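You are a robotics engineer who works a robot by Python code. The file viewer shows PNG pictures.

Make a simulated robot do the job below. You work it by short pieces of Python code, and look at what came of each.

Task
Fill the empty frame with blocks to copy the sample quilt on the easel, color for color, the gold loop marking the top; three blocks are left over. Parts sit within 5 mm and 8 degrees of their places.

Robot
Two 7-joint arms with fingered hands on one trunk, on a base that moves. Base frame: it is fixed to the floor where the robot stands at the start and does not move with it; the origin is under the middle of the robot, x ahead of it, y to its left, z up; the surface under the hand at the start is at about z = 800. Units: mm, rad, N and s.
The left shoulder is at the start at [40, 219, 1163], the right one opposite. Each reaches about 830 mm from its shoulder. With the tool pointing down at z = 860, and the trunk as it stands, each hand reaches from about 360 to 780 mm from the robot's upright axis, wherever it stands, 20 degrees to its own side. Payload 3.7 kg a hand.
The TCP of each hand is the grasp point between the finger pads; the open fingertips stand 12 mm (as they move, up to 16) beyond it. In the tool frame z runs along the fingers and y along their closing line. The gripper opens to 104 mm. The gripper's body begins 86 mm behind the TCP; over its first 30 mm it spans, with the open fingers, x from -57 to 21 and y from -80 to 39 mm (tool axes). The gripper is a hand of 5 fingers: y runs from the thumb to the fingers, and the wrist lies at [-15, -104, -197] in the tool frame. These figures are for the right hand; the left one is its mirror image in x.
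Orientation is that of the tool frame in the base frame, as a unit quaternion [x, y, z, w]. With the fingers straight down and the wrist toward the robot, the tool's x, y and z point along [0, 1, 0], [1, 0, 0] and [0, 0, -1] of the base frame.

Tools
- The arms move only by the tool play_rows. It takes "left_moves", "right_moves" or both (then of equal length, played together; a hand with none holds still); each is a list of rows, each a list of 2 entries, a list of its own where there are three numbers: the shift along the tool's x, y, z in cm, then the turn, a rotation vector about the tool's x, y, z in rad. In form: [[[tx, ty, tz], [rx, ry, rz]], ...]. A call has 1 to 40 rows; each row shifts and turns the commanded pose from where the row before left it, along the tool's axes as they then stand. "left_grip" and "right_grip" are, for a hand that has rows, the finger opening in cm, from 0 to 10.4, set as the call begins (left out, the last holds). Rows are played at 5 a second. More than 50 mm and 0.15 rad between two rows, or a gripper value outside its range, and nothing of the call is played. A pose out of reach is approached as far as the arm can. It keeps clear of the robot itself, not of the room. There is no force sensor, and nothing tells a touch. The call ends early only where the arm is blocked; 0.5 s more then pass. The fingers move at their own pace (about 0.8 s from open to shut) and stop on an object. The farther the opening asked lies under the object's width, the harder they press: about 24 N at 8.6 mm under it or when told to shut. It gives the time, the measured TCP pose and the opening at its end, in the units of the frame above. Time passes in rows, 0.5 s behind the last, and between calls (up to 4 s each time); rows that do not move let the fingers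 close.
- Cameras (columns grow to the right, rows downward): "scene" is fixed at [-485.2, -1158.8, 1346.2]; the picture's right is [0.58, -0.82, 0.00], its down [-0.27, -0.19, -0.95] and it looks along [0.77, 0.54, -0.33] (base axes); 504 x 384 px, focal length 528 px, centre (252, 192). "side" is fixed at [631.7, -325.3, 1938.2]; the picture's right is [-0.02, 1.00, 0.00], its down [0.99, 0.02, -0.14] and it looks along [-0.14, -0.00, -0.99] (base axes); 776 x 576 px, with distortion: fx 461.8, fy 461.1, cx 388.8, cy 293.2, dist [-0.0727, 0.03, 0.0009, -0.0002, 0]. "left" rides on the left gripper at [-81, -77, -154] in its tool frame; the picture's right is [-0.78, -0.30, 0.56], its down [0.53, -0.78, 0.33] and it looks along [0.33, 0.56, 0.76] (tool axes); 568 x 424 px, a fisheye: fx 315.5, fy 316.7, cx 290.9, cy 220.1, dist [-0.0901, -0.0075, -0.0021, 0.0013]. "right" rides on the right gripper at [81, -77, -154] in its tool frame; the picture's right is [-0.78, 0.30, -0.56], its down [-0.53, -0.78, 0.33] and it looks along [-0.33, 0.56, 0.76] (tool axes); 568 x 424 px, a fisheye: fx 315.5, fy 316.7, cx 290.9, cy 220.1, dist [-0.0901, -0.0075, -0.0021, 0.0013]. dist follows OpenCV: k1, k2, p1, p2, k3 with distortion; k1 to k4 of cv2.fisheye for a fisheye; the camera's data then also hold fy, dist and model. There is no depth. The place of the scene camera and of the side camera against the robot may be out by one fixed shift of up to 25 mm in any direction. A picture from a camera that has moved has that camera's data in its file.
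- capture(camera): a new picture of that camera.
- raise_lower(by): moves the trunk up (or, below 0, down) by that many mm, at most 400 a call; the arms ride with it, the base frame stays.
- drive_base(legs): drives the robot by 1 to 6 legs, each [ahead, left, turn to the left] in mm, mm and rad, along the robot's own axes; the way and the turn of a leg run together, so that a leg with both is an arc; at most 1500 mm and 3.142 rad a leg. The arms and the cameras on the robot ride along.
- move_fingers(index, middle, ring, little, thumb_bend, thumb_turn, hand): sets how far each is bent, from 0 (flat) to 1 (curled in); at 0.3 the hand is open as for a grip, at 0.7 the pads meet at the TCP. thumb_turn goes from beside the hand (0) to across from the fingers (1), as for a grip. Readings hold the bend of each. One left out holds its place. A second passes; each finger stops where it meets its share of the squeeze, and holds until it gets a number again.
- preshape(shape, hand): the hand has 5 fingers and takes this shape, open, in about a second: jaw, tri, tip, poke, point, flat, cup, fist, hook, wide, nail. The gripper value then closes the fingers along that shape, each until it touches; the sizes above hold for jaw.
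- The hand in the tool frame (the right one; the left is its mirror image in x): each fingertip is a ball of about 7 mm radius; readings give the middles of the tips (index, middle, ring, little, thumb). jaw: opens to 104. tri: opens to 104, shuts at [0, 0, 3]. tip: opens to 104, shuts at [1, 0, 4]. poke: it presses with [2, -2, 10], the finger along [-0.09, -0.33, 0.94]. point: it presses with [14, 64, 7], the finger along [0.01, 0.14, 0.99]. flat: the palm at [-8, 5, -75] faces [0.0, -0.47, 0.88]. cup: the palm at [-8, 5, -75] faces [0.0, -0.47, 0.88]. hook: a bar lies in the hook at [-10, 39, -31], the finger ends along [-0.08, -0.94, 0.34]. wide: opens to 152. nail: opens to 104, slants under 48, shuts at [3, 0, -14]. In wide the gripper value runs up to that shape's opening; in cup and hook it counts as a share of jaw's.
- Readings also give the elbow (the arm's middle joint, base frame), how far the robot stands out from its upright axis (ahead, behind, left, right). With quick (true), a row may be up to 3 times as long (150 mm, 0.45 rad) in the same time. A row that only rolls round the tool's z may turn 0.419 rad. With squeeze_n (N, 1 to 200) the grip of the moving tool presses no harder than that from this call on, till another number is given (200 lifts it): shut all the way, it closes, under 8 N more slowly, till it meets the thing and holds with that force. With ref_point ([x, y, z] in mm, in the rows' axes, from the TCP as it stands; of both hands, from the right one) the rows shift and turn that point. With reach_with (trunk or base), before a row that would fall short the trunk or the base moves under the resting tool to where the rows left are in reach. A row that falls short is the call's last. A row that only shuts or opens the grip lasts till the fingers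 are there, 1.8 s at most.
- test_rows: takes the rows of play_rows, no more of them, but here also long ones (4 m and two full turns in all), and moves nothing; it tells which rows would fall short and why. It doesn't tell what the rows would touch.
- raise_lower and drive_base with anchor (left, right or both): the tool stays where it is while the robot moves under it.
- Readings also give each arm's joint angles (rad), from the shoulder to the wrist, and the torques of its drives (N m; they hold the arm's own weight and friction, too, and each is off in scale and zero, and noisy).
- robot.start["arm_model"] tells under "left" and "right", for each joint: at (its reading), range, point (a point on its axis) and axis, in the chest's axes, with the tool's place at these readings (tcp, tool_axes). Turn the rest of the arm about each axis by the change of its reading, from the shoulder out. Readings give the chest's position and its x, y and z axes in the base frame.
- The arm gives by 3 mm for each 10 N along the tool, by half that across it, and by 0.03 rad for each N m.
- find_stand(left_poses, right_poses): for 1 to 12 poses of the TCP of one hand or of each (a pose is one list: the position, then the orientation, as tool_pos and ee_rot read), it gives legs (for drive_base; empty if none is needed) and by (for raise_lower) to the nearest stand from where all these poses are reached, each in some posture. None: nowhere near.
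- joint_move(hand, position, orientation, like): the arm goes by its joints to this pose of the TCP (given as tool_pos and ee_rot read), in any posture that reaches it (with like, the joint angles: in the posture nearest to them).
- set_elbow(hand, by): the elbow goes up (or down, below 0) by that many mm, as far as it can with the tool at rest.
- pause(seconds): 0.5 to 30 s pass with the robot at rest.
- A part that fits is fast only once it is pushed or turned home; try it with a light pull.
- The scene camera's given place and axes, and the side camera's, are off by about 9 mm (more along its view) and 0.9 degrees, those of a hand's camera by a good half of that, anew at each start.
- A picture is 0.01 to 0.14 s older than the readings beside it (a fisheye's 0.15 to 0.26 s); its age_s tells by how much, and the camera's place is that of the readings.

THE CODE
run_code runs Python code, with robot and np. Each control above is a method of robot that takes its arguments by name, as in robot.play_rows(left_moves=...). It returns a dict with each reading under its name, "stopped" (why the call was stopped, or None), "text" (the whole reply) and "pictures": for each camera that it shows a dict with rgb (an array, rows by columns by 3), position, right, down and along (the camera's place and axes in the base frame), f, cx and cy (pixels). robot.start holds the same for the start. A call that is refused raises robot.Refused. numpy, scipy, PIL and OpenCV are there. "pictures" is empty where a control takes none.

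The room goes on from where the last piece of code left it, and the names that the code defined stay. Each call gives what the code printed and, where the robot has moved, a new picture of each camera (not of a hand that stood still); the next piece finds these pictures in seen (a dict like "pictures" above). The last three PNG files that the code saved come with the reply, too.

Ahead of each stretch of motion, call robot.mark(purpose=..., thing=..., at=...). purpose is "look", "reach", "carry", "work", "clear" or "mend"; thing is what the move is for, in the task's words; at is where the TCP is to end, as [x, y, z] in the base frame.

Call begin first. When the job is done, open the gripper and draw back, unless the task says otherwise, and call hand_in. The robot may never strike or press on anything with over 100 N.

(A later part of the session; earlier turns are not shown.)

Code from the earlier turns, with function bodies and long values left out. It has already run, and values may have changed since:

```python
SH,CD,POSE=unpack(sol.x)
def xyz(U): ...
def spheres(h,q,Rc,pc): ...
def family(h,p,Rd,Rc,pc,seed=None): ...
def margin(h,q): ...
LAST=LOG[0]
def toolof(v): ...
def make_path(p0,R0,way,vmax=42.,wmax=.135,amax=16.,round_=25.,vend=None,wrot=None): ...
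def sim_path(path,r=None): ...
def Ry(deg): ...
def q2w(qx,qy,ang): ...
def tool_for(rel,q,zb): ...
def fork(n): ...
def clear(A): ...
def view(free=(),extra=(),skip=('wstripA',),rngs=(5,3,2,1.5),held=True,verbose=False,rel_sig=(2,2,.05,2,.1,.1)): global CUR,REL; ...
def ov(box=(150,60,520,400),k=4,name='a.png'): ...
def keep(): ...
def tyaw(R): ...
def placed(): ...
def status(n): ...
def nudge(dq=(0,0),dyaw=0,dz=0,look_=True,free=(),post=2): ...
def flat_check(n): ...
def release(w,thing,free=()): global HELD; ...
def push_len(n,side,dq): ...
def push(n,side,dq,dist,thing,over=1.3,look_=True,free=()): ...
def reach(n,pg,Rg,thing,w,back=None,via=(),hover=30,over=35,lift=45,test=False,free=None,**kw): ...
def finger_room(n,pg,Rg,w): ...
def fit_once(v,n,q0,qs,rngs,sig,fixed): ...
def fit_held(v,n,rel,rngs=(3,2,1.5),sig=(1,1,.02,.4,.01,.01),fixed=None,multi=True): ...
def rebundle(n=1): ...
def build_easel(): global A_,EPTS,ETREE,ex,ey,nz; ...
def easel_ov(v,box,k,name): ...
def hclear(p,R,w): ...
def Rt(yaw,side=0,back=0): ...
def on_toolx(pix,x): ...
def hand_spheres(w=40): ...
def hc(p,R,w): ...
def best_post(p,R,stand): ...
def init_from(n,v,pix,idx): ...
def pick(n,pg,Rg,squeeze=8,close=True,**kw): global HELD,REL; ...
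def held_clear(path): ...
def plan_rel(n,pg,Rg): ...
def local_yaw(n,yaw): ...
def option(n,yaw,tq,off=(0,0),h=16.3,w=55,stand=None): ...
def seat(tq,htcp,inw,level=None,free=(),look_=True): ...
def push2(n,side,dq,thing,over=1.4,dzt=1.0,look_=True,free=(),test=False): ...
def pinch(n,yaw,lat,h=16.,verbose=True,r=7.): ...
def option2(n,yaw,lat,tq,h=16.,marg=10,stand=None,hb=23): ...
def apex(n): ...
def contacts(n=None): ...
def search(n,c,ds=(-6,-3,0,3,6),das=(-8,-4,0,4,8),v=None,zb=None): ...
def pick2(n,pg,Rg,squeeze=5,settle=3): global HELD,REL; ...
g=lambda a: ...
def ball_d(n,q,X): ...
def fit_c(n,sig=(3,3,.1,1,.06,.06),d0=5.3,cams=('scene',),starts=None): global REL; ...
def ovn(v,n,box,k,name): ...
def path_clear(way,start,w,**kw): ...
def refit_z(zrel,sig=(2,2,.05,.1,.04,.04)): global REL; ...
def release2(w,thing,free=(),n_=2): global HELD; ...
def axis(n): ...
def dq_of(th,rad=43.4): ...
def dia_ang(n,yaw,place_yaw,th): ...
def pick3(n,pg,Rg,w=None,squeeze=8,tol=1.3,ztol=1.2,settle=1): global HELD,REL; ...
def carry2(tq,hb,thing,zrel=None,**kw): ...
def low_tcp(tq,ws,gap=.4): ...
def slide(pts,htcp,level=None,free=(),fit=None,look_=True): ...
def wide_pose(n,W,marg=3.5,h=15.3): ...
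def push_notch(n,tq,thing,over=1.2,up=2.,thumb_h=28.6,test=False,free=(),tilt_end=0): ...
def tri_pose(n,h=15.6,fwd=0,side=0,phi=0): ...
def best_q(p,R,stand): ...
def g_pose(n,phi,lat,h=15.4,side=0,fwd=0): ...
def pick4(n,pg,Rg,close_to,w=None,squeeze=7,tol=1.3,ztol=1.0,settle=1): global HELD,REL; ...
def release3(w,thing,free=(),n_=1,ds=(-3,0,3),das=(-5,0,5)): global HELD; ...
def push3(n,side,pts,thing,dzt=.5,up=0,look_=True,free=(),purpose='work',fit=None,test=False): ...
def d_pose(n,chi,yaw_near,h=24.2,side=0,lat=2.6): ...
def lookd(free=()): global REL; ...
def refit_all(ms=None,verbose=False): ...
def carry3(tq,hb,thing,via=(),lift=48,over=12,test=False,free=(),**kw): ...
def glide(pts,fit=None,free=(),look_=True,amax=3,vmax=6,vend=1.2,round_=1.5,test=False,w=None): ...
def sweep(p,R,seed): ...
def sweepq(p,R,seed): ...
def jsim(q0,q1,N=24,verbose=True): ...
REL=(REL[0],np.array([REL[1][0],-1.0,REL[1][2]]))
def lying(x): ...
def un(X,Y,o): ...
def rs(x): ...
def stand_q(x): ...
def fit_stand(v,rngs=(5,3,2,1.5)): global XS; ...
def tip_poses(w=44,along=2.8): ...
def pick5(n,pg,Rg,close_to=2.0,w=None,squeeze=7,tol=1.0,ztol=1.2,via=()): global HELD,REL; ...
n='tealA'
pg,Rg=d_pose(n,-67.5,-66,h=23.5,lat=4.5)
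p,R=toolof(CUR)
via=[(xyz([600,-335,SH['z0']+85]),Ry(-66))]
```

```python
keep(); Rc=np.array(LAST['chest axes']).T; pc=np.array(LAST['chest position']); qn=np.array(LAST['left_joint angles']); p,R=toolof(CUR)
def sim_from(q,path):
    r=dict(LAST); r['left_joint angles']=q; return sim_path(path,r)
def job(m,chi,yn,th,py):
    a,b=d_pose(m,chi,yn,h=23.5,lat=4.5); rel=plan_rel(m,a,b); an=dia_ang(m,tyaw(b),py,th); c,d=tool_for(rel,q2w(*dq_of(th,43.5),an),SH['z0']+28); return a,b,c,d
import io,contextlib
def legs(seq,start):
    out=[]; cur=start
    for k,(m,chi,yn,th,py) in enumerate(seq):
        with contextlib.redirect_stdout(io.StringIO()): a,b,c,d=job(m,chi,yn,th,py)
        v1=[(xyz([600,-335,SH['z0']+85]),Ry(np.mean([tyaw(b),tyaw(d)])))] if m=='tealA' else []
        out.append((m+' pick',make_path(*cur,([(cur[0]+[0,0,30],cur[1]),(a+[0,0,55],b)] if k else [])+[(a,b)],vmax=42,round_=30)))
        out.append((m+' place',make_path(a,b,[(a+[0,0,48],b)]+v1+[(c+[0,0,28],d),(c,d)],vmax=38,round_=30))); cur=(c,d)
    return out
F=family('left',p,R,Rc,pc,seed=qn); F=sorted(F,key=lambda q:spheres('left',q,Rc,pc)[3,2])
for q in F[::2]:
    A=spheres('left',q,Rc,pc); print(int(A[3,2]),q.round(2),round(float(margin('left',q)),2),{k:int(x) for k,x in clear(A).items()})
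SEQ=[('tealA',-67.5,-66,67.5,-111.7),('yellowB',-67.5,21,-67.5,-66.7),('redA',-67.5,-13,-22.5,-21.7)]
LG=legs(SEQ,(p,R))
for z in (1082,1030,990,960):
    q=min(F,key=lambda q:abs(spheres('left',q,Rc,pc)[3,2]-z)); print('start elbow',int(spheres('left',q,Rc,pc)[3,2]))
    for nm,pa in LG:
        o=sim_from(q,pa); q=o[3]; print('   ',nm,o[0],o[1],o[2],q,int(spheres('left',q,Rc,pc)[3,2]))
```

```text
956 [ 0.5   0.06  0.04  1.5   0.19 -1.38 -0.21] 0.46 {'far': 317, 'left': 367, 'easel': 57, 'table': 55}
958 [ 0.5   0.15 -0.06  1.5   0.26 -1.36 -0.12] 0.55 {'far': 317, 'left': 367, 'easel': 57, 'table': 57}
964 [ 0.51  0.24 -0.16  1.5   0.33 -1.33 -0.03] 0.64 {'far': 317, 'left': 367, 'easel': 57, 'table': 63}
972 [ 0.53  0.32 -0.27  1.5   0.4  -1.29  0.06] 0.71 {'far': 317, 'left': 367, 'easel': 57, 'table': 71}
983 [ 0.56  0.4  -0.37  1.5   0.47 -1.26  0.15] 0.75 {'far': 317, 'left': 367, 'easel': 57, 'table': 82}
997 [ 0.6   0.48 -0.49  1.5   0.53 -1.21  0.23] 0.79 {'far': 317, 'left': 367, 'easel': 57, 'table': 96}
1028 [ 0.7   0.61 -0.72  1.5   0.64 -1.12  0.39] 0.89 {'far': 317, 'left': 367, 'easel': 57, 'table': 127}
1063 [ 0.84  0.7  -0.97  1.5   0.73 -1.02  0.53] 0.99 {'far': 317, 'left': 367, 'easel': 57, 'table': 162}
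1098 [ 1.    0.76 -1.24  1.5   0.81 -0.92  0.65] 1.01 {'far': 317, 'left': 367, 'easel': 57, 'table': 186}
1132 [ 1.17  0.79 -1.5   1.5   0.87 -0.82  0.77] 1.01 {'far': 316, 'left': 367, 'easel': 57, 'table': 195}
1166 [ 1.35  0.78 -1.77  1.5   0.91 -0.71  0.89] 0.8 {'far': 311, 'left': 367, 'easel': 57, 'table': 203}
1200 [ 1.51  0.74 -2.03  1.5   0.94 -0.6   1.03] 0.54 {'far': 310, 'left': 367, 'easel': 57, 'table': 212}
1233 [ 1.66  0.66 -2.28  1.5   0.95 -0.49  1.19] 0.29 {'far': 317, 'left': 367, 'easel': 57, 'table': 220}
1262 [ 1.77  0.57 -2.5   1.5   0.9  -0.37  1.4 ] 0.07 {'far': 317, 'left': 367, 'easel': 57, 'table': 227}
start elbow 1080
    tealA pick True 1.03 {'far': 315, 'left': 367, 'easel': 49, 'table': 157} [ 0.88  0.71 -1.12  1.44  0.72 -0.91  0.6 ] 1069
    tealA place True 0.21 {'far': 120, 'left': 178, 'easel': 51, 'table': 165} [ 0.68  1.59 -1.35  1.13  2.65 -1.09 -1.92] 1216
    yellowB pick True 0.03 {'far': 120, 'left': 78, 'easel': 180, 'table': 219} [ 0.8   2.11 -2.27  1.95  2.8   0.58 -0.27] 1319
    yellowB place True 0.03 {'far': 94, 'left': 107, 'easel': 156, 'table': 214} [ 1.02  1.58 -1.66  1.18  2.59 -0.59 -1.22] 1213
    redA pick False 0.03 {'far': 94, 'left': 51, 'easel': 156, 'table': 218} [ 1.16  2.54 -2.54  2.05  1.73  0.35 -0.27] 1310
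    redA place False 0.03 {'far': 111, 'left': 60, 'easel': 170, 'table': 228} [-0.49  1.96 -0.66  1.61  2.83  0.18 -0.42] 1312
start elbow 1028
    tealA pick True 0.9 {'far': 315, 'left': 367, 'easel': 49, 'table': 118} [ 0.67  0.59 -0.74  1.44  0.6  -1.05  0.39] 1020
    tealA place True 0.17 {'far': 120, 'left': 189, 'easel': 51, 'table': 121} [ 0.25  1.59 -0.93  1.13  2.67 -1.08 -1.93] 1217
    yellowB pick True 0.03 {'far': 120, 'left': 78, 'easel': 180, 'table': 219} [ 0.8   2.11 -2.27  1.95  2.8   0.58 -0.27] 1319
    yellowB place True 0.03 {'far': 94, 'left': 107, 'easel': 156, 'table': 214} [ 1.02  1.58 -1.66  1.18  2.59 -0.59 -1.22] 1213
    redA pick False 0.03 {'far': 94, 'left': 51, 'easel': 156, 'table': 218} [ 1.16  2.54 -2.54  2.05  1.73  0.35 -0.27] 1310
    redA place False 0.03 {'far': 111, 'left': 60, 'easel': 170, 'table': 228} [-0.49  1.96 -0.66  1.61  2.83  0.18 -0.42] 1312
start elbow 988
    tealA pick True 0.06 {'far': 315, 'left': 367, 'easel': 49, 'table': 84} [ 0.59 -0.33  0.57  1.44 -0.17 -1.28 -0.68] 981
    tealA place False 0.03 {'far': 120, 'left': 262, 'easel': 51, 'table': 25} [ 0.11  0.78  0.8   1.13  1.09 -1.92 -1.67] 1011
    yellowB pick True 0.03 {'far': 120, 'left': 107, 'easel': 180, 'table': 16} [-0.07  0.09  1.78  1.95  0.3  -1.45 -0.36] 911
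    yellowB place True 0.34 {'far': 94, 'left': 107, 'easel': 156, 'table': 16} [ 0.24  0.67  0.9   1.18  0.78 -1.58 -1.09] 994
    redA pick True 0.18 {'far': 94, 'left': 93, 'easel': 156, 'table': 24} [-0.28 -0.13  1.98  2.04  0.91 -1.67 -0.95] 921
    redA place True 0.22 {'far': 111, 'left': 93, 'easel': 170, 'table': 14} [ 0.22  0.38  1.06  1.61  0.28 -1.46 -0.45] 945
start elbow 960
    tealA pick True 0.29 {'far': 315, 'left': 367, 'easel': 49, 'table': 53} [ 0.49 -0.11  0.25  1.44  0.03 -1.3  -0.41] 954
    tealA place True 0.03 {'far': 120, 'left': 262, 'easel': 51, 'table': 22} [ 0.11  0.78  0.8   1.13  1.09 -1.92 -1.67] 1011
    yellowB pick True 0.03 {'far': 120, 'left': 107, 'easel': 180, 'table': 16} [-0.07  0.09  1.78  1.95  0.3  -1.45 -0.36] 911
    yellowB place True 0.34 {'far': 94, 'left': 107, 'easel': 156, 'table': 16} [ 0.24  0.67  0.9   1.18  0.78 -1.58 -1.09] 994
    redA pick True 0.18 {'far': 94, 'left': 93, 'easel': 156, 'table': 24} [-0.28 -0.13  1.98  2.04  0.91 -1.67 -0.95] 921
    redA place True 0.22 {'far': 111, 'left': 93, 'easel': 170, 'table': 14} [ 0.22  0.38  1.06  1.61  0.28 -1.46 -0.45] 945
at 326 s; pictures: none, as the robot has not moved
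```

```python
def legs(seq,start):
    out=[]; cur=start
    for k,(m,chi,yn,th,py) in enumerate(seq):
        with contextlib.redirect_stdout(io.StringIO()): a,b,c,d=job(m,chi,yn,th,py)
        v1=[(xyz([600,-335,SH['z0']+85]),Ry(np.mean([tyaw(b),tyaw(d)])))] if m=='tealA' else []
        out.append((m+' pick %.0f'%tyaw(b),make_path(*cur,([(cur[0]+[0,0,30],cur[1]),(a+[0,0,55],b)] if k else [])+[(a,b)],vmax=30,round_=30)))
        out.append((m+' place %.0f'%tyaw(d),make_path(a,b,[(a+[0,0,48],b)]+v1+[(c+[0,0,28],d),(c,d)],vmax=30,round_=30))); cur=(c,d)
    return out
T1=('tealA',-67.5,-66,67.5,-111.7)
for SEQ in ([T1,('pinkA',67.5,-116,22.5,-21.7),('yellowB',-67.5,21,-67.5,-66.7),('redA',-67.5,-13,-22.5,-21.7)],
            [T1,('pinkA',-67.5,-71,22.5,23.3),('yellowB',-67.5,21,-67.5,-66.7),('redA',-67.5,-13,-22.5,-21.7)]):
    LG=legs(SEQ,(p,R))
    for dz in (0,-40,-70):
        q=qn; print('lower at pink',dz)
        for nm,pa in LG:
            o=sim_from(q,pa); q=o[3]; z=int(spheres('left',q,Rc,pc)[3,2]); print('   ',nm,o[0],o[1],o[2],q,z)
            if nm.startswith('pinkA pick') and dz:
                F2=[f for f in family('left',*pa[-1],Rc,pc,seed=q) if f[2]<0.1]; q=min(F2,key=lambda f:abs(spheres('left',f,Rc,pc)[3,2]-z-dz))
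```

```text
lower at pink 0
    tealA pick -66 True 1.03 {'far': 315, 'left': 367, 'easel': 49, 'table': 157} [ 0.88  0.71 -1.12  1.44  0.72 -0.91  0.6 ] 1069
    tealA place -112 True 0.21 {'far': 120, 'left': 178, 'easel': 51, 'table': 165} [ 0.68  1.59 -1.35  1.13  2.65 -1.09 -1.92] 1216
    pinkA pick -116 True 0.23 {'far': 120, 'left': 184, 'easel': 58, 'table': 160} [ 0.98  0.68 -1.3   1.49  1.34 -0.8  -0.37] 1084
    pinkA place -22 True 0.48 {'far': 145, 'left': 152, 'easel': 58, 'table': 169} [ 0.74  1.81 -1.53  1.75  0.64 -0.37  1.39] 1265
    yellowB pick 21 True 0.11 {'far': 145, 'left': 52, 'easel': 182, 'table': 206} [ 1.33  2.42 -2.33  1.95  0.17 -0.54  1.94] 1265
    yellowB place -67 True 0.12 {'far': 94, 'left': 53, 'easel': 156, 'table': 215} [-0.13  1.6  -0.55  1.18 -0.48  0.58  1.89] 1220
    redA pick -14 False 0.03 {'far': 94, 'left': 46, 'easel': 156, 'table': 193} [ 1.37  2.54 -2.47  2.08 -0.19 -0.03  1.42] 1259
    redA place -22 False 0.03 {'far': 111, 'left': 47, 'easel': 170, 'table': 200} [-0.32  1.89 -0.73  1.61  0.16 -0.18  2.16] 1301
lower at pink -40
    tealA pick -66 True 1.03 {'far': 315, 'left': 367, 'easel': 49, 'table': 157} [ 0.88  0.71 -1.12  1.44  0.72 -0.91  0.6 ] 1069
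    tealA place -112 True 0.21 {'far': 120, 'left': 178, 'easel': 51, 'table': 165} [ 0.68  1.59 -1.35  1.13  2.65 -1.09 -1.92] 1216
    pinkA pick -116 True 0.23 {'far': 120, 'left': 184, 'easel': 58, 'table': 160} [ 0.98  0.68 -1.3   1.49  1.34 -0.8  -0.37] 1084
    pinkA place -22 True 0.48 {'far': 145, 'left': 169, 'easel': 58, 'table': 150} [ 0.46  1.82 -1.32  1.75  0.53 -0.33  1.57] 1279
    yellowB pick 21 True 0.17 {'far': 145, 'left': 61, 'easel': 182, 'table': 211} [ 1.21  2.34 -2.34  1.95  0.03 -0.52  2.18] 1285
    yellowB place -67 True 0.18 {'far': 94, 'left': 63, 'easel': 156, 'table': 214} [ 0.23  1.59 -0.89  1.18 -0.52  0.58  1.91] 1217
    redA pick -14 False 0.03 {'far': 94, 'left': 46, 'easel': 156, 'table': 193} [ 1.37  2.54 -2.48  2.08 -0.47 -0.04  1.71] 1259
    redA place -22 False 0.03 {'far': 111, 'left': 47, 'easel': 170, 'table': 200} [-0.37  1.9  -0.7   1.61  0.03 -0.17  2.31] 1302
lower at pink -70
    tealA pick -66 True 1.03 {'far': 315, 'left': 367, 'easel': 49, 'table': 157} [ 0.88  0.71 -1.12  1.44  0.72 -0.91  0.6 ] 1069
    tealA place -112 True 0.21 {'far': 120, 'left': 178, 'easel': 51, 'table': 165} [ 0.68  1.59 -1.35  1.13  2.65 -1.09 -1.92] 1216
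    pinkA pick -116 True 0.23 {'far': 120, 'left': 184, 'easel': 58, 'table': 160} [ 0.98  0.68 -1.3   1.49  1.34 -0.8  -0.37] 1084
    pinkA place -22 True 0.48 {'far': 145, 'left': 182, 'easel': 58, 'table': 116} [ 0.24  1.84 -1.15  1.75  0.4  -0.3   1.76] 1290
    yellowB pick 21 True 0.22 {'far': 145, 'left': 73, 'easel': 182, 'table': 214} [ 1.1   2.27 -2.33  1.95 -0.09 -0.53  2.4 ] 1299
    yellowB place -67 True 0.24 {'far': 94, 'left': 74, 'easel': 156, 'table': 214} [ 0.5   1.58 -1.15  1.18 -0.53  0.59  1.92] 1214
    redA pick -14 False 0.03 {'far': 94, 'left': 47, 'easel': 156, 'table': 194} [ 1.35  2.54 -2.49  2.07 -0.85 -0.05  2.1 ] 1264
    redA place -22 False 0.03 {'far': 111, 'left': 60, 'easel': 170, 'table': 228} [-0.38  1.91 -0.7   1.61 -0.   -0.17  2.35] 1304
lower at pink 0
    tealA pick -66 True 1.03 {'far': 315, 'left': 367, 'easel': 49, 'table': 157} [ 0.88  0.71 -1.12  1.44  0.72 -0.91  0.6 ] 1069
    tealA place -112 True 0.21 {'far': 120, 'left': 178, 'easel': 51, 'table': 165} [ 0.68  1.59 -1.35  1.13  2.65 -1.09 -1.92] 1216
    pinkA pick -71 True 0.23 {'far': 120, 'left': 180, 'easel': 61, 'table': 144} [ 0.81  0.63 -1.17  1.71  0.52 -1.08  0.81] 1045
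    pinkA place 23 True 0.36 {'far': 153, 'left': 181, 'easel': 55, 'table': 148} [ 0.36  1.7  -1.06  1.81  0.74 -1.02  2.03] 1249
    yellowB pick 21 True 0.26 {'far': 154, 'left': 97, 'easel': 116, 'table': 218} [ 0.9   2.15 -2.3   1.95 -0.28 -0.56  2.74] 1313
    yellowB place -67 True 0.27 {'far': 94, 'left': 98, 'easel': 156, 'table': 214} [ 0.88  1.58 -1.52  1.18 -0.55  0.59  1.92] 1213
    redA pick -14 False 0.03 {'far': 94, 'left': 49, 'easel': 156, 'table': 203} [ 1.16  2.54 -2.54  2.05 -1.41 -0.35  2.87] 1310
    redA place -22 False 0.03 {'far': 111, 'left': 60, 'easel': 170, 'table': 228} [-0.38  1.91 -0.7   1.61 -0.   -0.17  2.35] 1304
lower at pink -40
    tealA pick -66 True 1.03 {'far': 315, 'left': 367, 'easel': 49, 'table': 157} [ 0.88  0.71 -1.12  1.44  0.72 -0.91  0.6 ] 1069
    tealA place -112 True 0.21 {'far': 120, 'left': 178, 'easel': 51, 'table': 165} [ 0.68  1.59 -1.35  1.13  2.65 -1.09 -1.92] 1216
    pinkA pick -71 True 0.23 {'far': 120, 'left': 180, 'easel': 61, 'table': 144} [ 0.81  0.63 -1.17  1.71  0.52 -1.08  0.81] 1045
    pinkA place 23 True 0.36 {'far': 153, 'left': 199, 'easel': 55, 'table': 110} [-0.15  1.77 -0.65  1.81  0.76 -0.94  2.14] 1271
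    yellowB pick 21 True 0.03 {'far': 153, 'left': 107, 'easel': 116, 'table': 220} [ 0.71  2.07 -2.23  1.95 -0.39 -0.6   2.97] 1320
    yellowB place -67 True 0.05 {'far': 94, 'left': 107, 'easel': 156, 'table': 214} [ 1.13  1.58 -1.76  1.18 -0.56  0.59  1.93] 1213
    redA pick -14 False 0.03 {'far': 94, 'left': 51, 'easel': 156, 'table': 218} [ 1.16  2.54 -2.54  2.05 -1.41 -0.35  2.87] 1310
    redA place -22 False 0.03 {'far': 111, 'left': 60, 'easel': 170, 'table': 228} [-0.38  1.91 -0.7   1.61 -0.   -0.17  2.35] 1304
lower at pink -70
    tealA pick -66 True 1.03 {'far': 315, 'left': 367, 'easel': 49, 'table': 157} [ 0.88  0.71 -1.12  1.44  0.72 -0.91  0.6 ] 1069
    tealA place -112 True 0.21 {'far': 120, 'left': 178, 'easel': 51, 'table': 165} [ 0.68  1.59 -1.35  1.13  2.65 -1.09 -1.92] 1216
    pinkA pick -71 True 0.23 {'far': 120, 'left': 180, 'easel': 61, 'table': 144} [ 0.81  0.63 -1.17  1.71  0.52 -1.08  0.81] 1045
    pinkA place 23 True 0.36 {'far': 153, 'left': 165, 'easel': 55, 'table': 76} [-0.43  0.89  0.49  1.81  0.35 -1.47  1.28] 1041
    yellowB pick 21 True 0.03 {'far': 153, 'left': 81, 'easel': 116, 'table': 143} [-1.06  0.23  1.11  1.95  0.6  -0.94  0.67] 1067
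    yellowB place -67 True 0.03 {'far': 94, 'left': 69, 'easel': 156, 'table': 165} [-0.49  1.33  0.24  1.18  2.01 -0.78 -0.94] 1152
    redA pick -14 True 0.03 {'far': 94, 'left': 68, 'easel': 156, 'table': 157} [-1.04 -0.18  1.29  2.04  1.27 -0.94 -0.56] 1059
    redA place -22 True 0.05 {'far': 111, 'left': 93, 'easel': 170, 'table': 116} [-0.39  0.81  0.69  1.61  0.76 -1.09  0.19] 1024
at 326 s; pictures: none, as the robot has not moved
```

```python
pg,Rg=d_pose(n,-67.5,-66,h=23.6,lat=4.4)
pick5(n,pg,Rg,w=4.4); ov((220,190,400,370),6)
```

```text
tealA yaw -66.0 lat 4.4 w 31.7 [('idx', 'y22.9 e1 ends 2/43 ang -0'), ('mid', 'y22.9 e1 ends 20/25 ang -0'), ('th', 'y-22.9 e3 ends 2/43 ang 0')]
   tealA moved [0.14 0.1 ] -0.05
 dv [-0.2 -0.8  0.3] [1.1 1.  0.5] {'tealA': (126, 0.07)} n 408
 track err [1.15 1.8  0.4 ] [2.1 0.9 7.5] tq [3.9, -0.28, 0.57]
 off in tool axes [ 1.35 -1.66 -0.4 ] rel before [-5.6   2.08 24.  ]
 corrected
 dv [ 0.7 -0.4 -1. ] [ 2.  -0.1 -1.8] {} n 276
 search 0.78 [0.78, 0.78, 0.78, 0.78, 0.78]
   tealA moved [ 0.05 -0.03] 0.01
 dv [ 0.7 -0.2 -1.2] [ 0.9  0.4 -1.2] {'tealA': (88, 0.06)} n 364
 track err [-0.05 -0.64 -0.58] [-3.7 -4.9 -2.9] tq [3.7, -0.23, 0.59]
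 width 28.8 tips [[-9.5, 20.5, 3.2], [9.0, 21.8, 2.9], [-0.5, -22.9, 2.4]] [0.6, 0.59, 0.99, 1.0, 0.59, 1.0] rel [-4.14 -0.55 23.  ] axis 24.3
   ['idx e1 d5.3 ends 2/43 below top 3.6', 'mid e1 d6.0 ends 20/25 below top 3.2', 'th e3 d6.7 ends 4/41 below top 3.0']
at 330 s; pictures: scene, left, side, a.png
```

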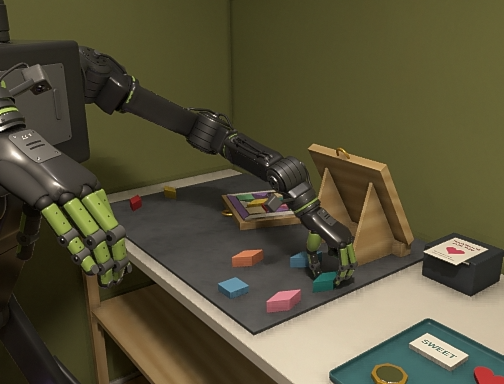

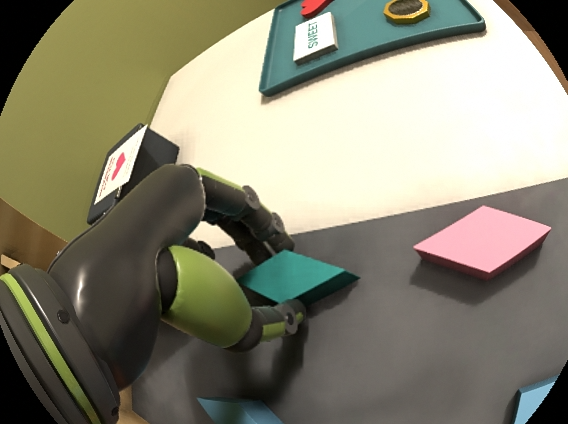

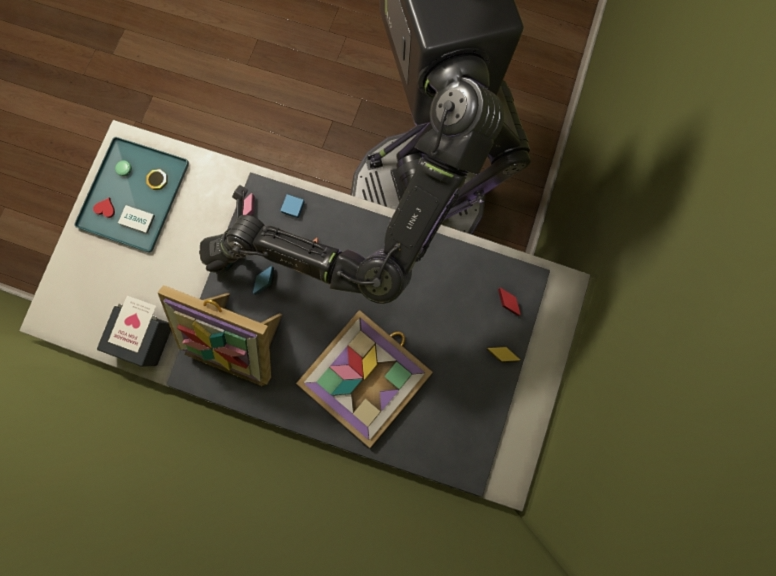

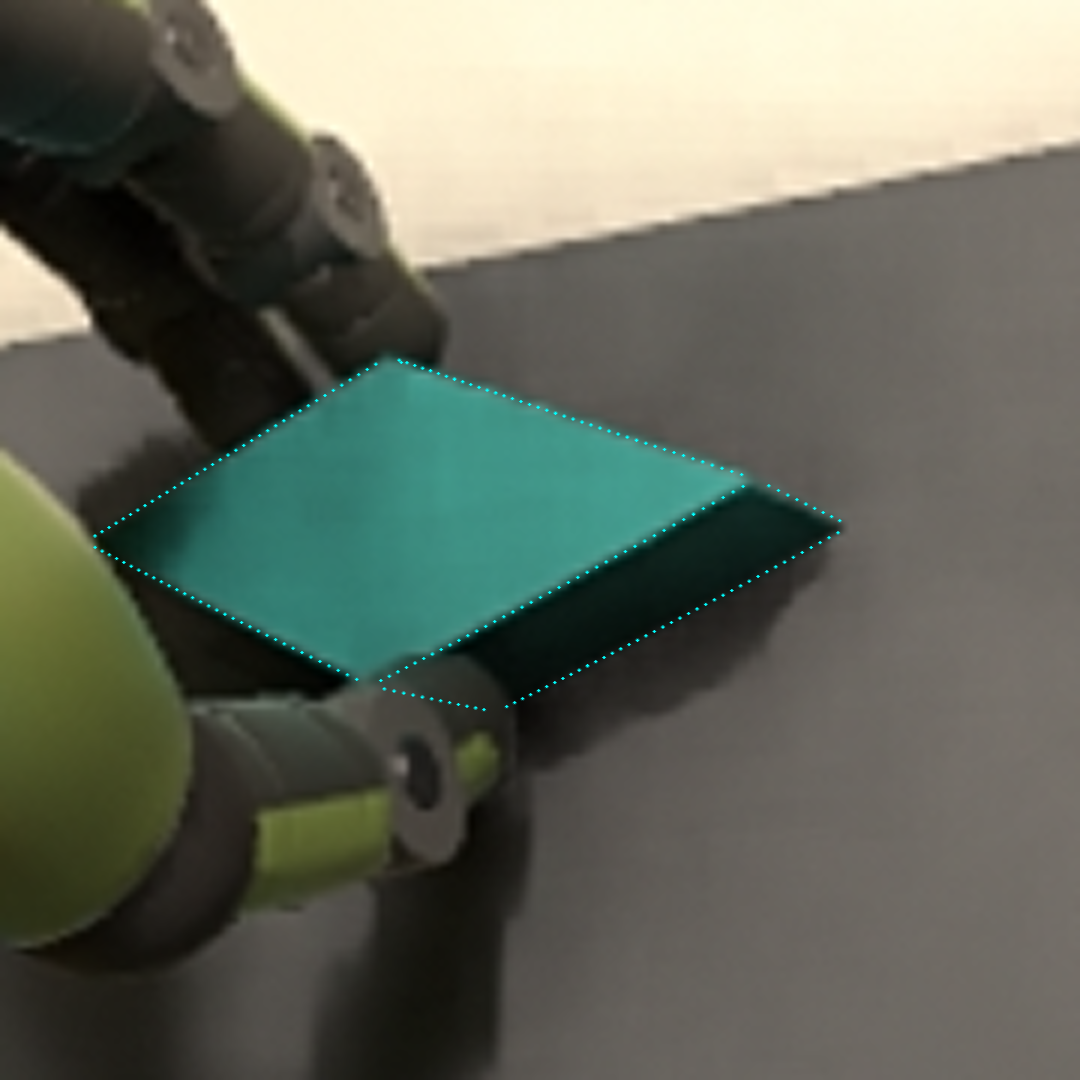

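```python
keep(); ANG=dia_ang(n,tyaw(toolof(CUR)[1]),-111.7,67.5); print(ANG)
via=[(xyz([598,-340,SH['z0']+80]),Ry(-75))]
carry3((22,35,ANG),44,'teal diamond',via=via,round_=45,test=True)
carry3((22,35,ANG),44,'teal diamond',via=via,round_=45,vmax=36,amax=8); print(LAST['left_width'],REL[1].round(2)); ov((210,190,410,380),6)
```

```text
67.5
 to [ 750. -117.  877.] -109.9 clear (51, 118, 16)
19 rows every row is in reach (np.True_, 0.22, {'far': 117, 'left': 174, 'easel': 50, 'table': 161}, array([ 0.73,  1.61, -1.37,  1.14,  2.65, -1.1 , -1.89]))
 to [ 750. -117.  877.] -109.9 clear (51, 118, 16)
t 335.1 stopped None | tcp [ 680.4 -337.   875.9] uvz [ 750.2 -116.8  875.9] yaw -109.95 tilt [0.08 0.58] w 28.7
  q [ 0.7   1.61 -1.35  1.13  2.66 -1.1  -1.9 ] elbow [ 559.   60. 1222.] base [  90. -202.] -56.0 chest z 1224.0 {'far': 117, 'left': 189, 'easel': 182, 'table': 225}
  tips [[-9.6, 20.6, 4.2], [9.0, 21.8, 2.9], [24.8, -4.3, -66.9], [36.9, -5.2, -69.7], [-0.1, -21.0, 3.0]] [0.59, 0.6, 1.0, 1.0, 0.59, 1.0]
 dv [ 0.4  0.6 -0.8] [2.1 0.4 1.6] {'pstripB': (57, 0.22), 'wtriA': (5, 0.48), 'pinkB': (4, 0.74), 'wtriB': (24, 0.23)} n 622
 held moved xyz [-0.6   0.71 -0.04] yaw,tilt deg [1.5  0.72 0.04] score [0.76] n 87 med 0.07 [] sd z,yaw 0.15 0.19
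 track err [ 0.52  0.97 -0.2 ] [-2.6  3.1  2.2] tq [-1.22, 0.58, -0.24]
  tealA quilt [23.15 36.14 69.12] bottom 43.76 tilt [-0.1  -0.61] {'greenB': -5.67}
  tcp height 66.8
   ['idx e1 d5.4 ends 2/43 below top 4.5', 'mid e1 d6.5 ends 21/24 below top 3.1', 'th e3 d4.6 ends 2/43 below top 3.6']
28.7 [-5.04 -0.76 23.04]
at 335 s; pictures: scene, left, side, a.png
```

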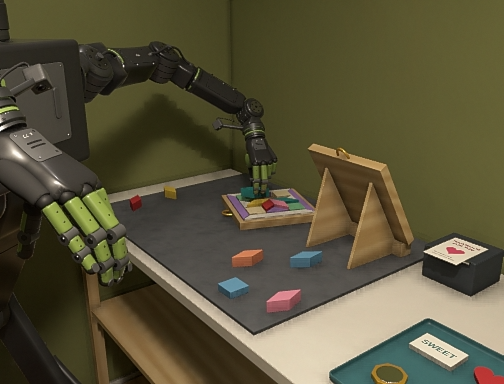

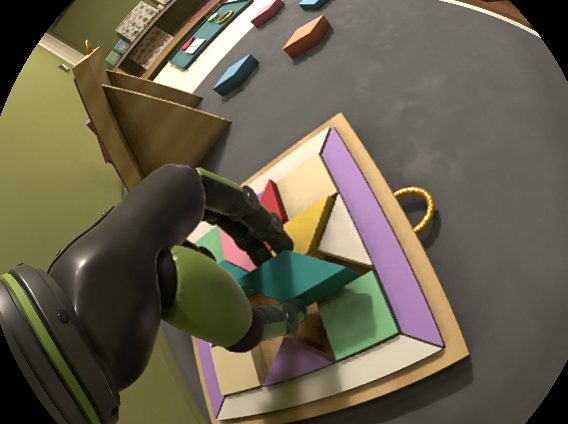

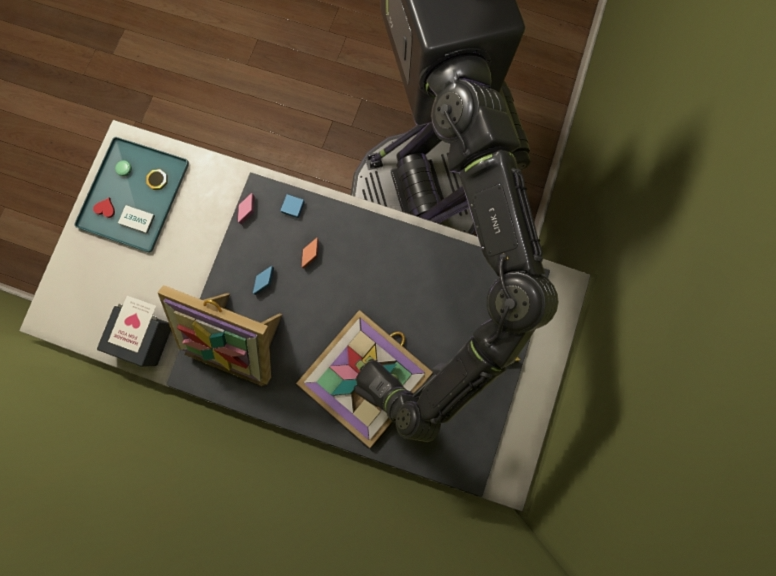

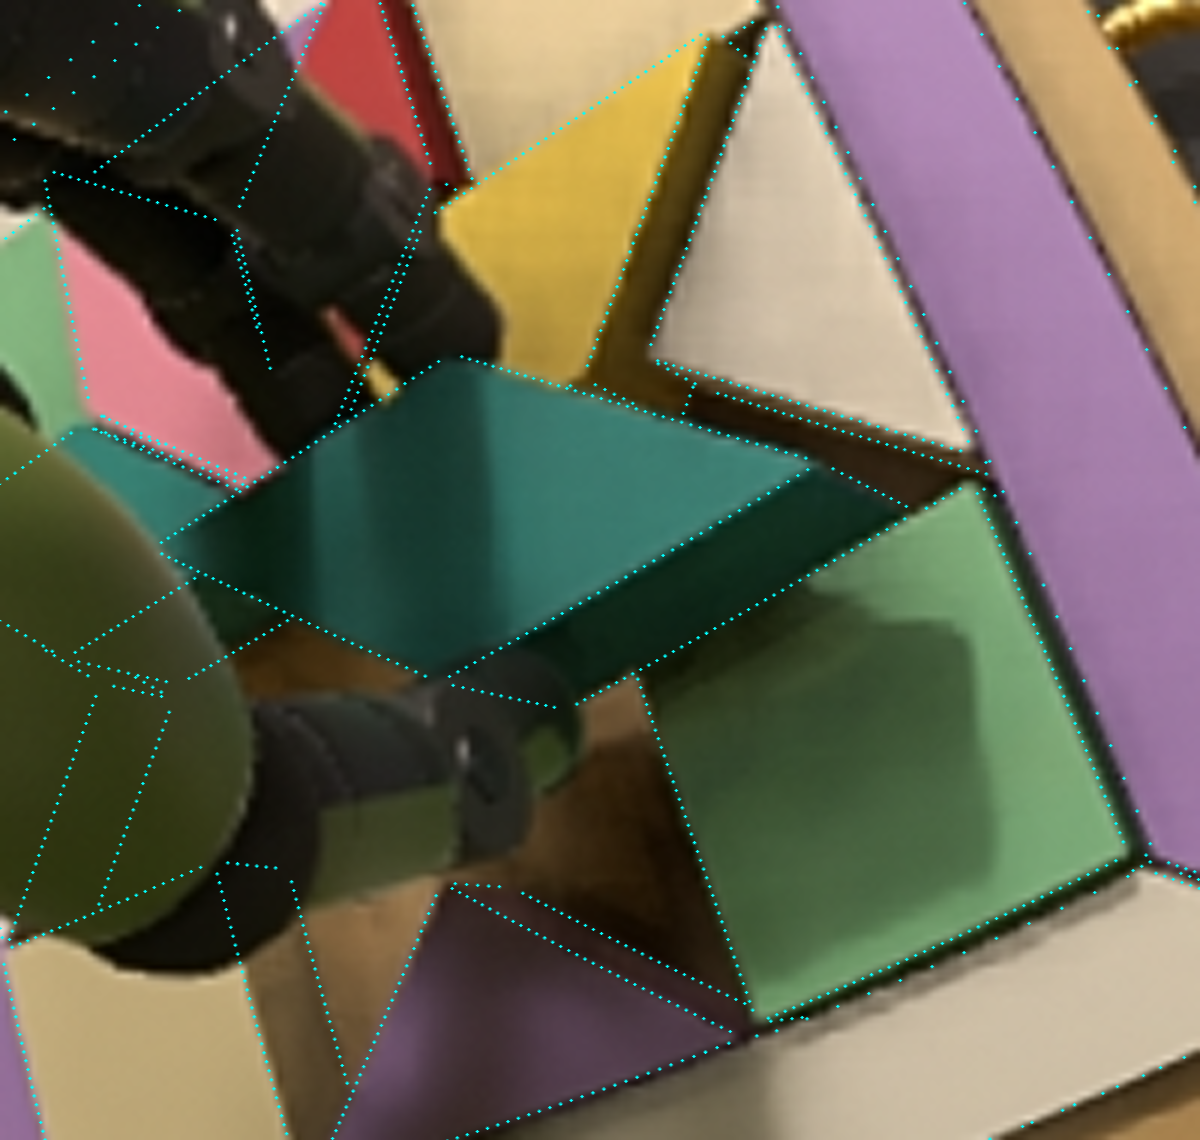

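```python
keep(); 
glide([(21,33,ANG,35),(19.2,34.3,ANG,33.6),(14.7,39.9,ANG,33.4)],fit={'yellowA':(-16.8,39,112.6)},free=('yellowA',),vmax=4.5,vend=1); ov((210,190,410,380),6)
```

```text
(21, 33, 67.5, 35) tcp 58.1 {'greenB': -3.75} {}
   (19.2, 34.3, 67.5, 33.6) tcp 56.7 {'greenB': -1.96, 'yellowA': 1.38} {}
   (14.7, 39.9, 67.5, 33.4) tcp 56.5 {'greenB': 2.49, 'pstripB': 1.86, 'yellowA': -3.08, 'redB': 2.54, 'tealB': 2.96, 'pinkB': 2.24, 'wtriB': 0.76} {}
  rows 8
   yellowA moved [ 0.04 -1.91] -0.77
 dv [ 0.7 -1.1 -0.9] [1.2 0.1 1.4] {'creamA': (45, 0.34), 'pstripB': (73, 0.28), 'yellowA': (43, 0.08), 'redB': (16, 0.29), 'wtriA': (16, 0.26)} n 652
 held moved xyz [ 0.25  0.12 -0.04] yaw,tilt deg [-0.65  0.63  0.04] score [0.76] n 86 med 0.08 [] sd z,yaw 0.15 0.2
 track err [-0.62 -0.51  0.14] [ 4.  -0.3 -2.8] tq [-0.13, 1.02, -0.3]
  tealA quilt [14.26 39.99 66.69] bottom 33.51 tilt [-0.37 -0.77] {'greenB': 2.39, 'pstripB': 2.0, 'yellowA': 0.69, 'redB': 1.98, 'tealB': 3.02, 'pinkB': 1.69, 'wtriB': 0.31}
  tcp height 56.6
  yellowA quilt [-18.26  37.76 111.83] bottom 15.17 tilt None {'creamA': -0.65, 'pstripB': 3.51, 'redB': -0.38, 'tealB': 0.58, 'pinkB': -0.69, 'wtriB': 2.67}
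at 337 s; pictures: scene, left, side, a.png
```

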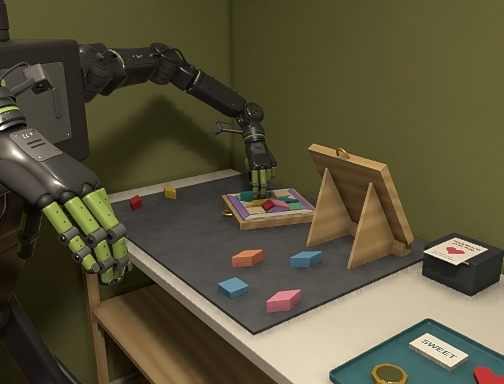

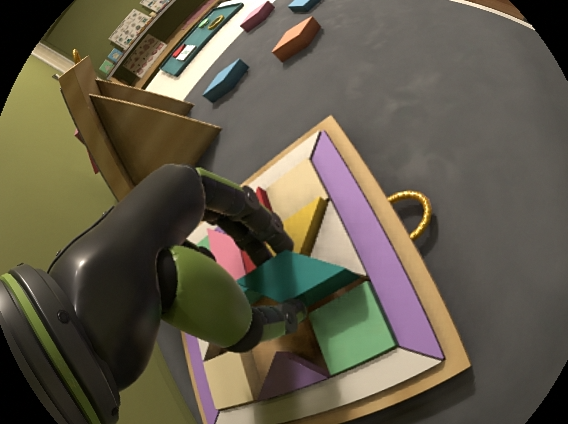

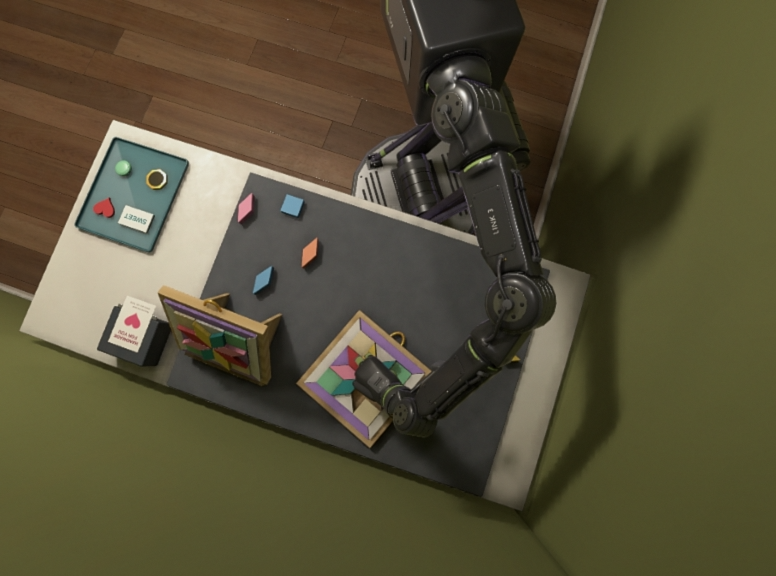

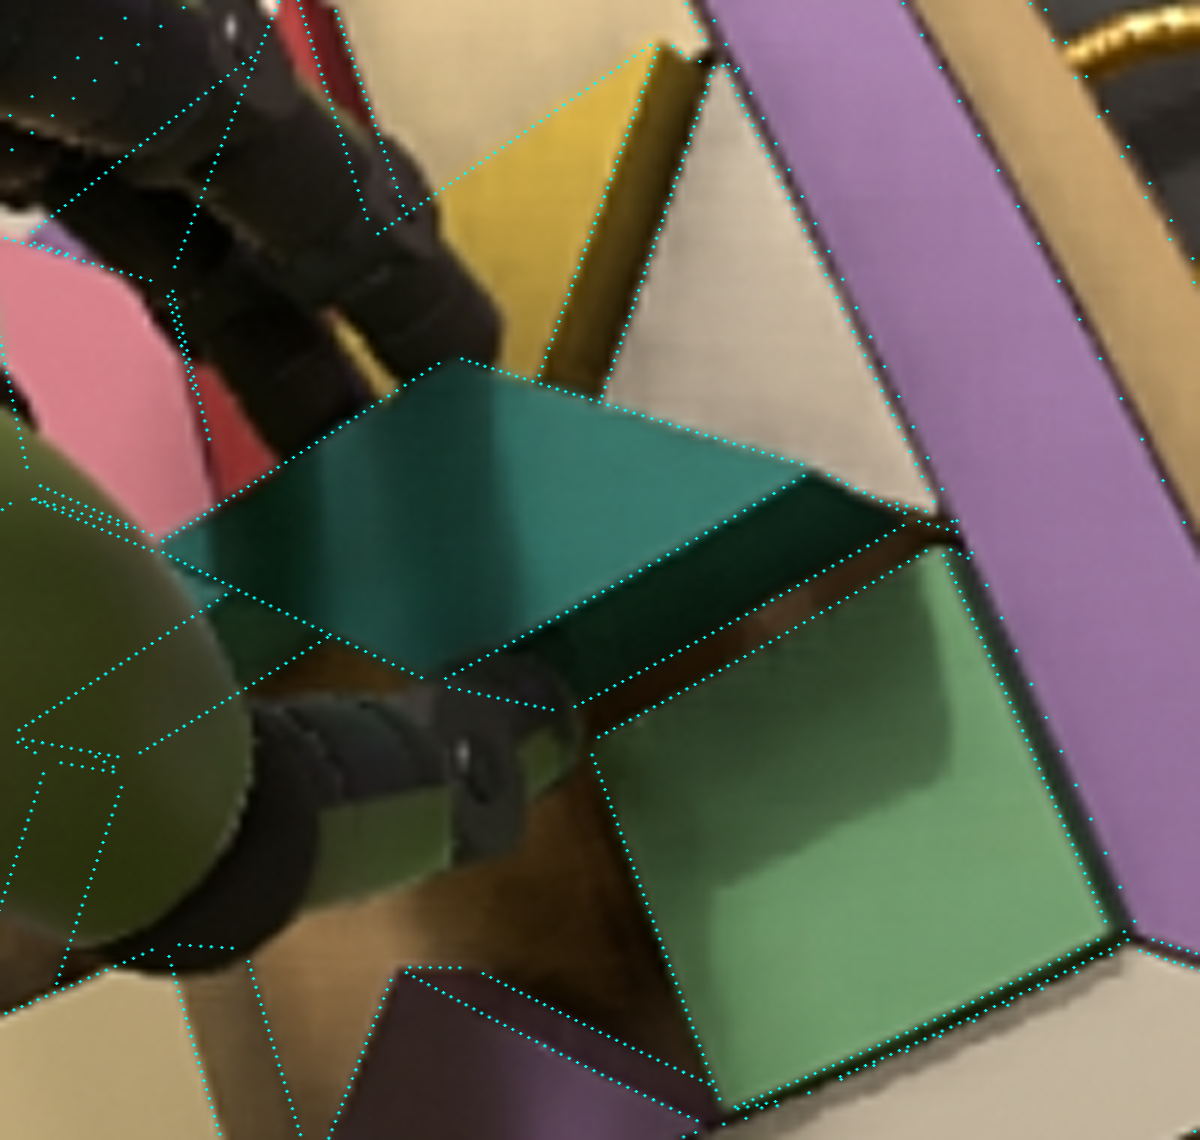

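```python
keep(); low_tcp((15.7,39.8,ANG),(28,38))
glide([(15.6,39.5,ANG,32.6),(15.7,39.9,ANG,28.6)],vend=1.0,round_=1); print(finger_room(n,*toolof(CUR),38)); ov((210,190,410,380),6)
```

```text
lowest tcp 50.7 drop 12.3 {'idxN/yellowA28': 0.3}
   (15.6, 39.5, 67.5, 32.6) tcp 55.8 {'greenB': 1.59, 'pstripB': 2.26, 'yellowA': 2.08, 'pinkB': 2.96, 'wtriB': 1.68} {}
   (15.7, 39.9, 67.5, 28.6) tcp 51.8 {'greenB': 1.49, 'pstripB': 1.86, 'yellowA': 2.18, 'wtriB': 1.47} {'idx/yellowA': 1.9, 'mid/yellowA': 2.3, 'idxN/yellowA': 1.5, 'midN/yellowA': 1.9}
  rows 4
 dv [ 0.2 -1.  -0.5] [0.6 1.3 2.9] {'creamA': (46, 0.29), 'pstripB': (79, 0.21), 'wtriA': (13, 0.27)} n 689
 held moved xyz [0.17 0.22 0.01] yaw,tilt deg [-0.47  0.39 -0.53] score [0.74] n 72 med 0.15 [] sd z,yaw 0.15 0.19
 track err [-0.19  0.05 -0.21] [-0.5  1.6 -0.3] tq [-0.14, 0.71, -0.3]
  tealA quilt [15.87 40.1  67.01] bottom 28.41 tilt [-0.55 -0.12] {'greenB': 1.0, 'pstripB': 1.8, 'yellowA': 2.38, 'redB': 3.44, 'tealB': 3.68, 'pinkB': 3.15, 'wtriB': 1.39}
  tcp height 51.6
{'idx/yellowA': 1.9, 'mid/yellowA': 2.2, 'idxN/yellowA': 1.4, 'midN/yellowA': 1.8}
at 339 s; pictures: scene, left, side, a.png
```

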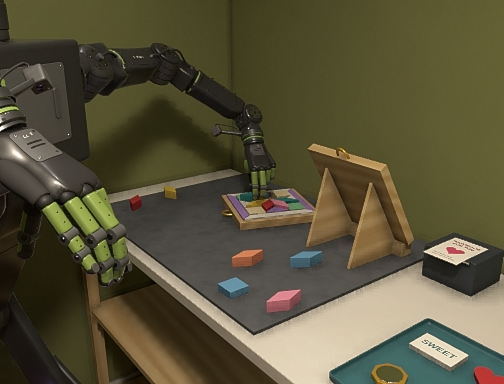

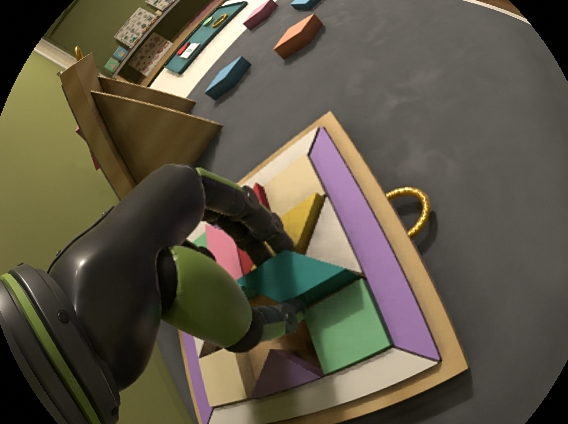

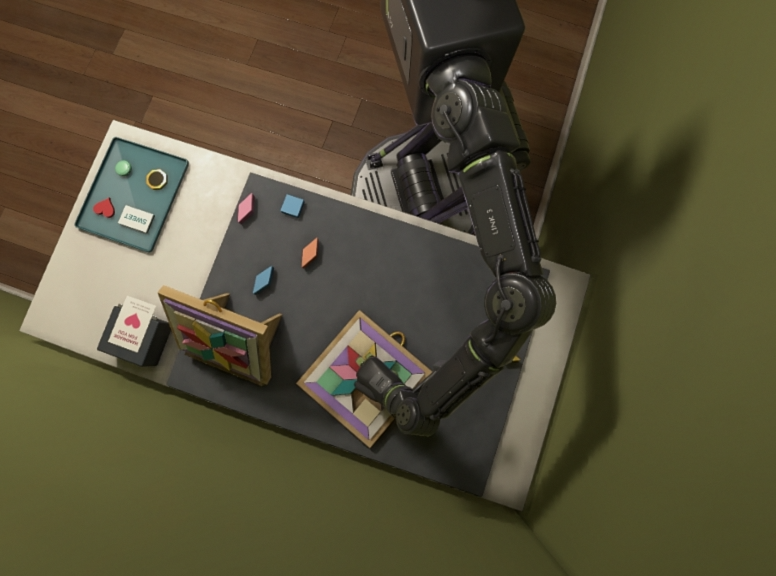

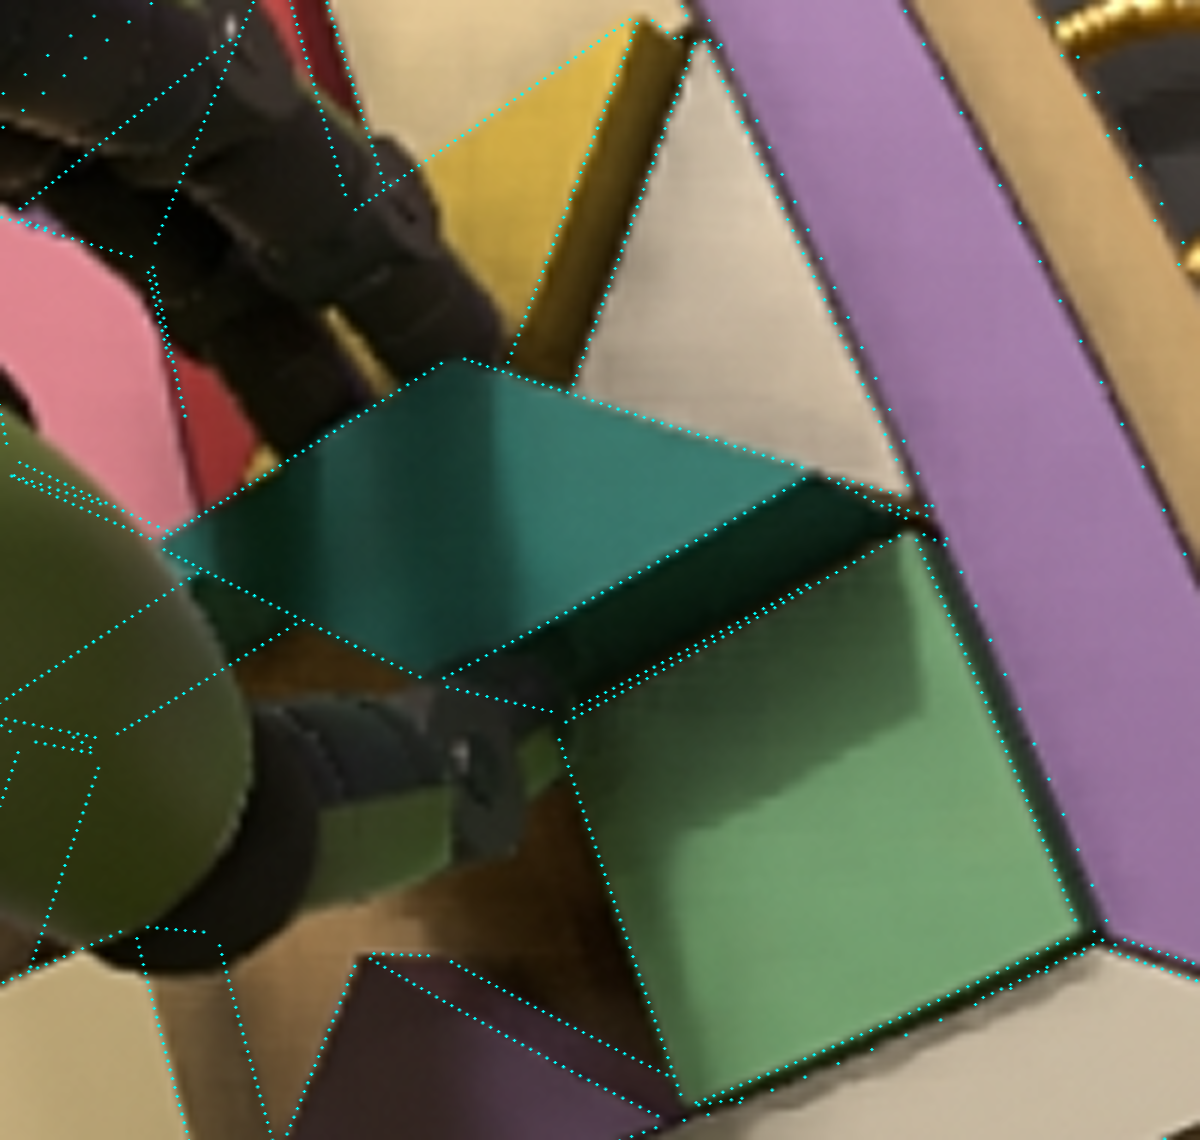

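```python
keep(); fork('yellowA'); fork('creamA'); release3(3.8,'teal diamond',n_=2,free=('yellowA','creamA'),ds=(-4,-2,0,2,4),das=(-4,0,4)); status('yellowA'); status('creamA'); ov((200,170,410,380),6)
```

```text
dv [-0.1 -1.2 -0.4] [ 1.2 -0.1  3. ] {'greenB': (100, 0.38), 'creamA': (46, 0.31), 'orange': (62, 0.21), 'pstripB': (80, 0.23), 'yellowA': (67, 0.24), 'wtriA': (12, 0.32)} n 721
 search 0.81 [0.78, 0.78, 0.8, 0.8, 0.81]
   tealA moved [-0.2   0.43] 0.44
   yellowA moved [-0.36  0.37] 0.96
   creamA moved [-0.72 -0.4 ] 0.5
 dv [-0.4 -1.3 -0.6] [ 1.  -1.2  2.9] {'greenB': (99, 0.33), 'tealA': (59, 0.12), 'creamA': (32, 0.12), 'yellowA': (51, 0.14), 'wstripB': (30, 0.23), 'wtriA': (12, 0.32)} n 720
  tealA quilt [14.05 38.11 67.32] bottom 15.17 tilt None {'greenB': 3.03, 'pstripB': 3.7, 'yellowA': 0.24, 'redB': 1.42, 'tealB': 1.06, 'pinkB': 1.22, 'wtriB': 1.56}
  yellowA quilt [-18.2   38.28 112.79] bottom 15.17 tilt None {'tealA': 0.24, 'creamA': 0.06, 'pstripB': 3.26, 'redB': 0.14, 'tealB': 1.17, 'pinkB': 0.33, 'wtriB': 2.9}
  creamA quilt [ -56.91   56.19 -179.28] bottom 15.17 tilt None {'ptriA': 1.22, 'pstripB': 0.7, 'yellowA': 0.06, 'wstripB': -0.16, 'redB': 0.82, 'wtriB': 1.84}
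at 340 s; pictures: scene, left, side, a.png
```

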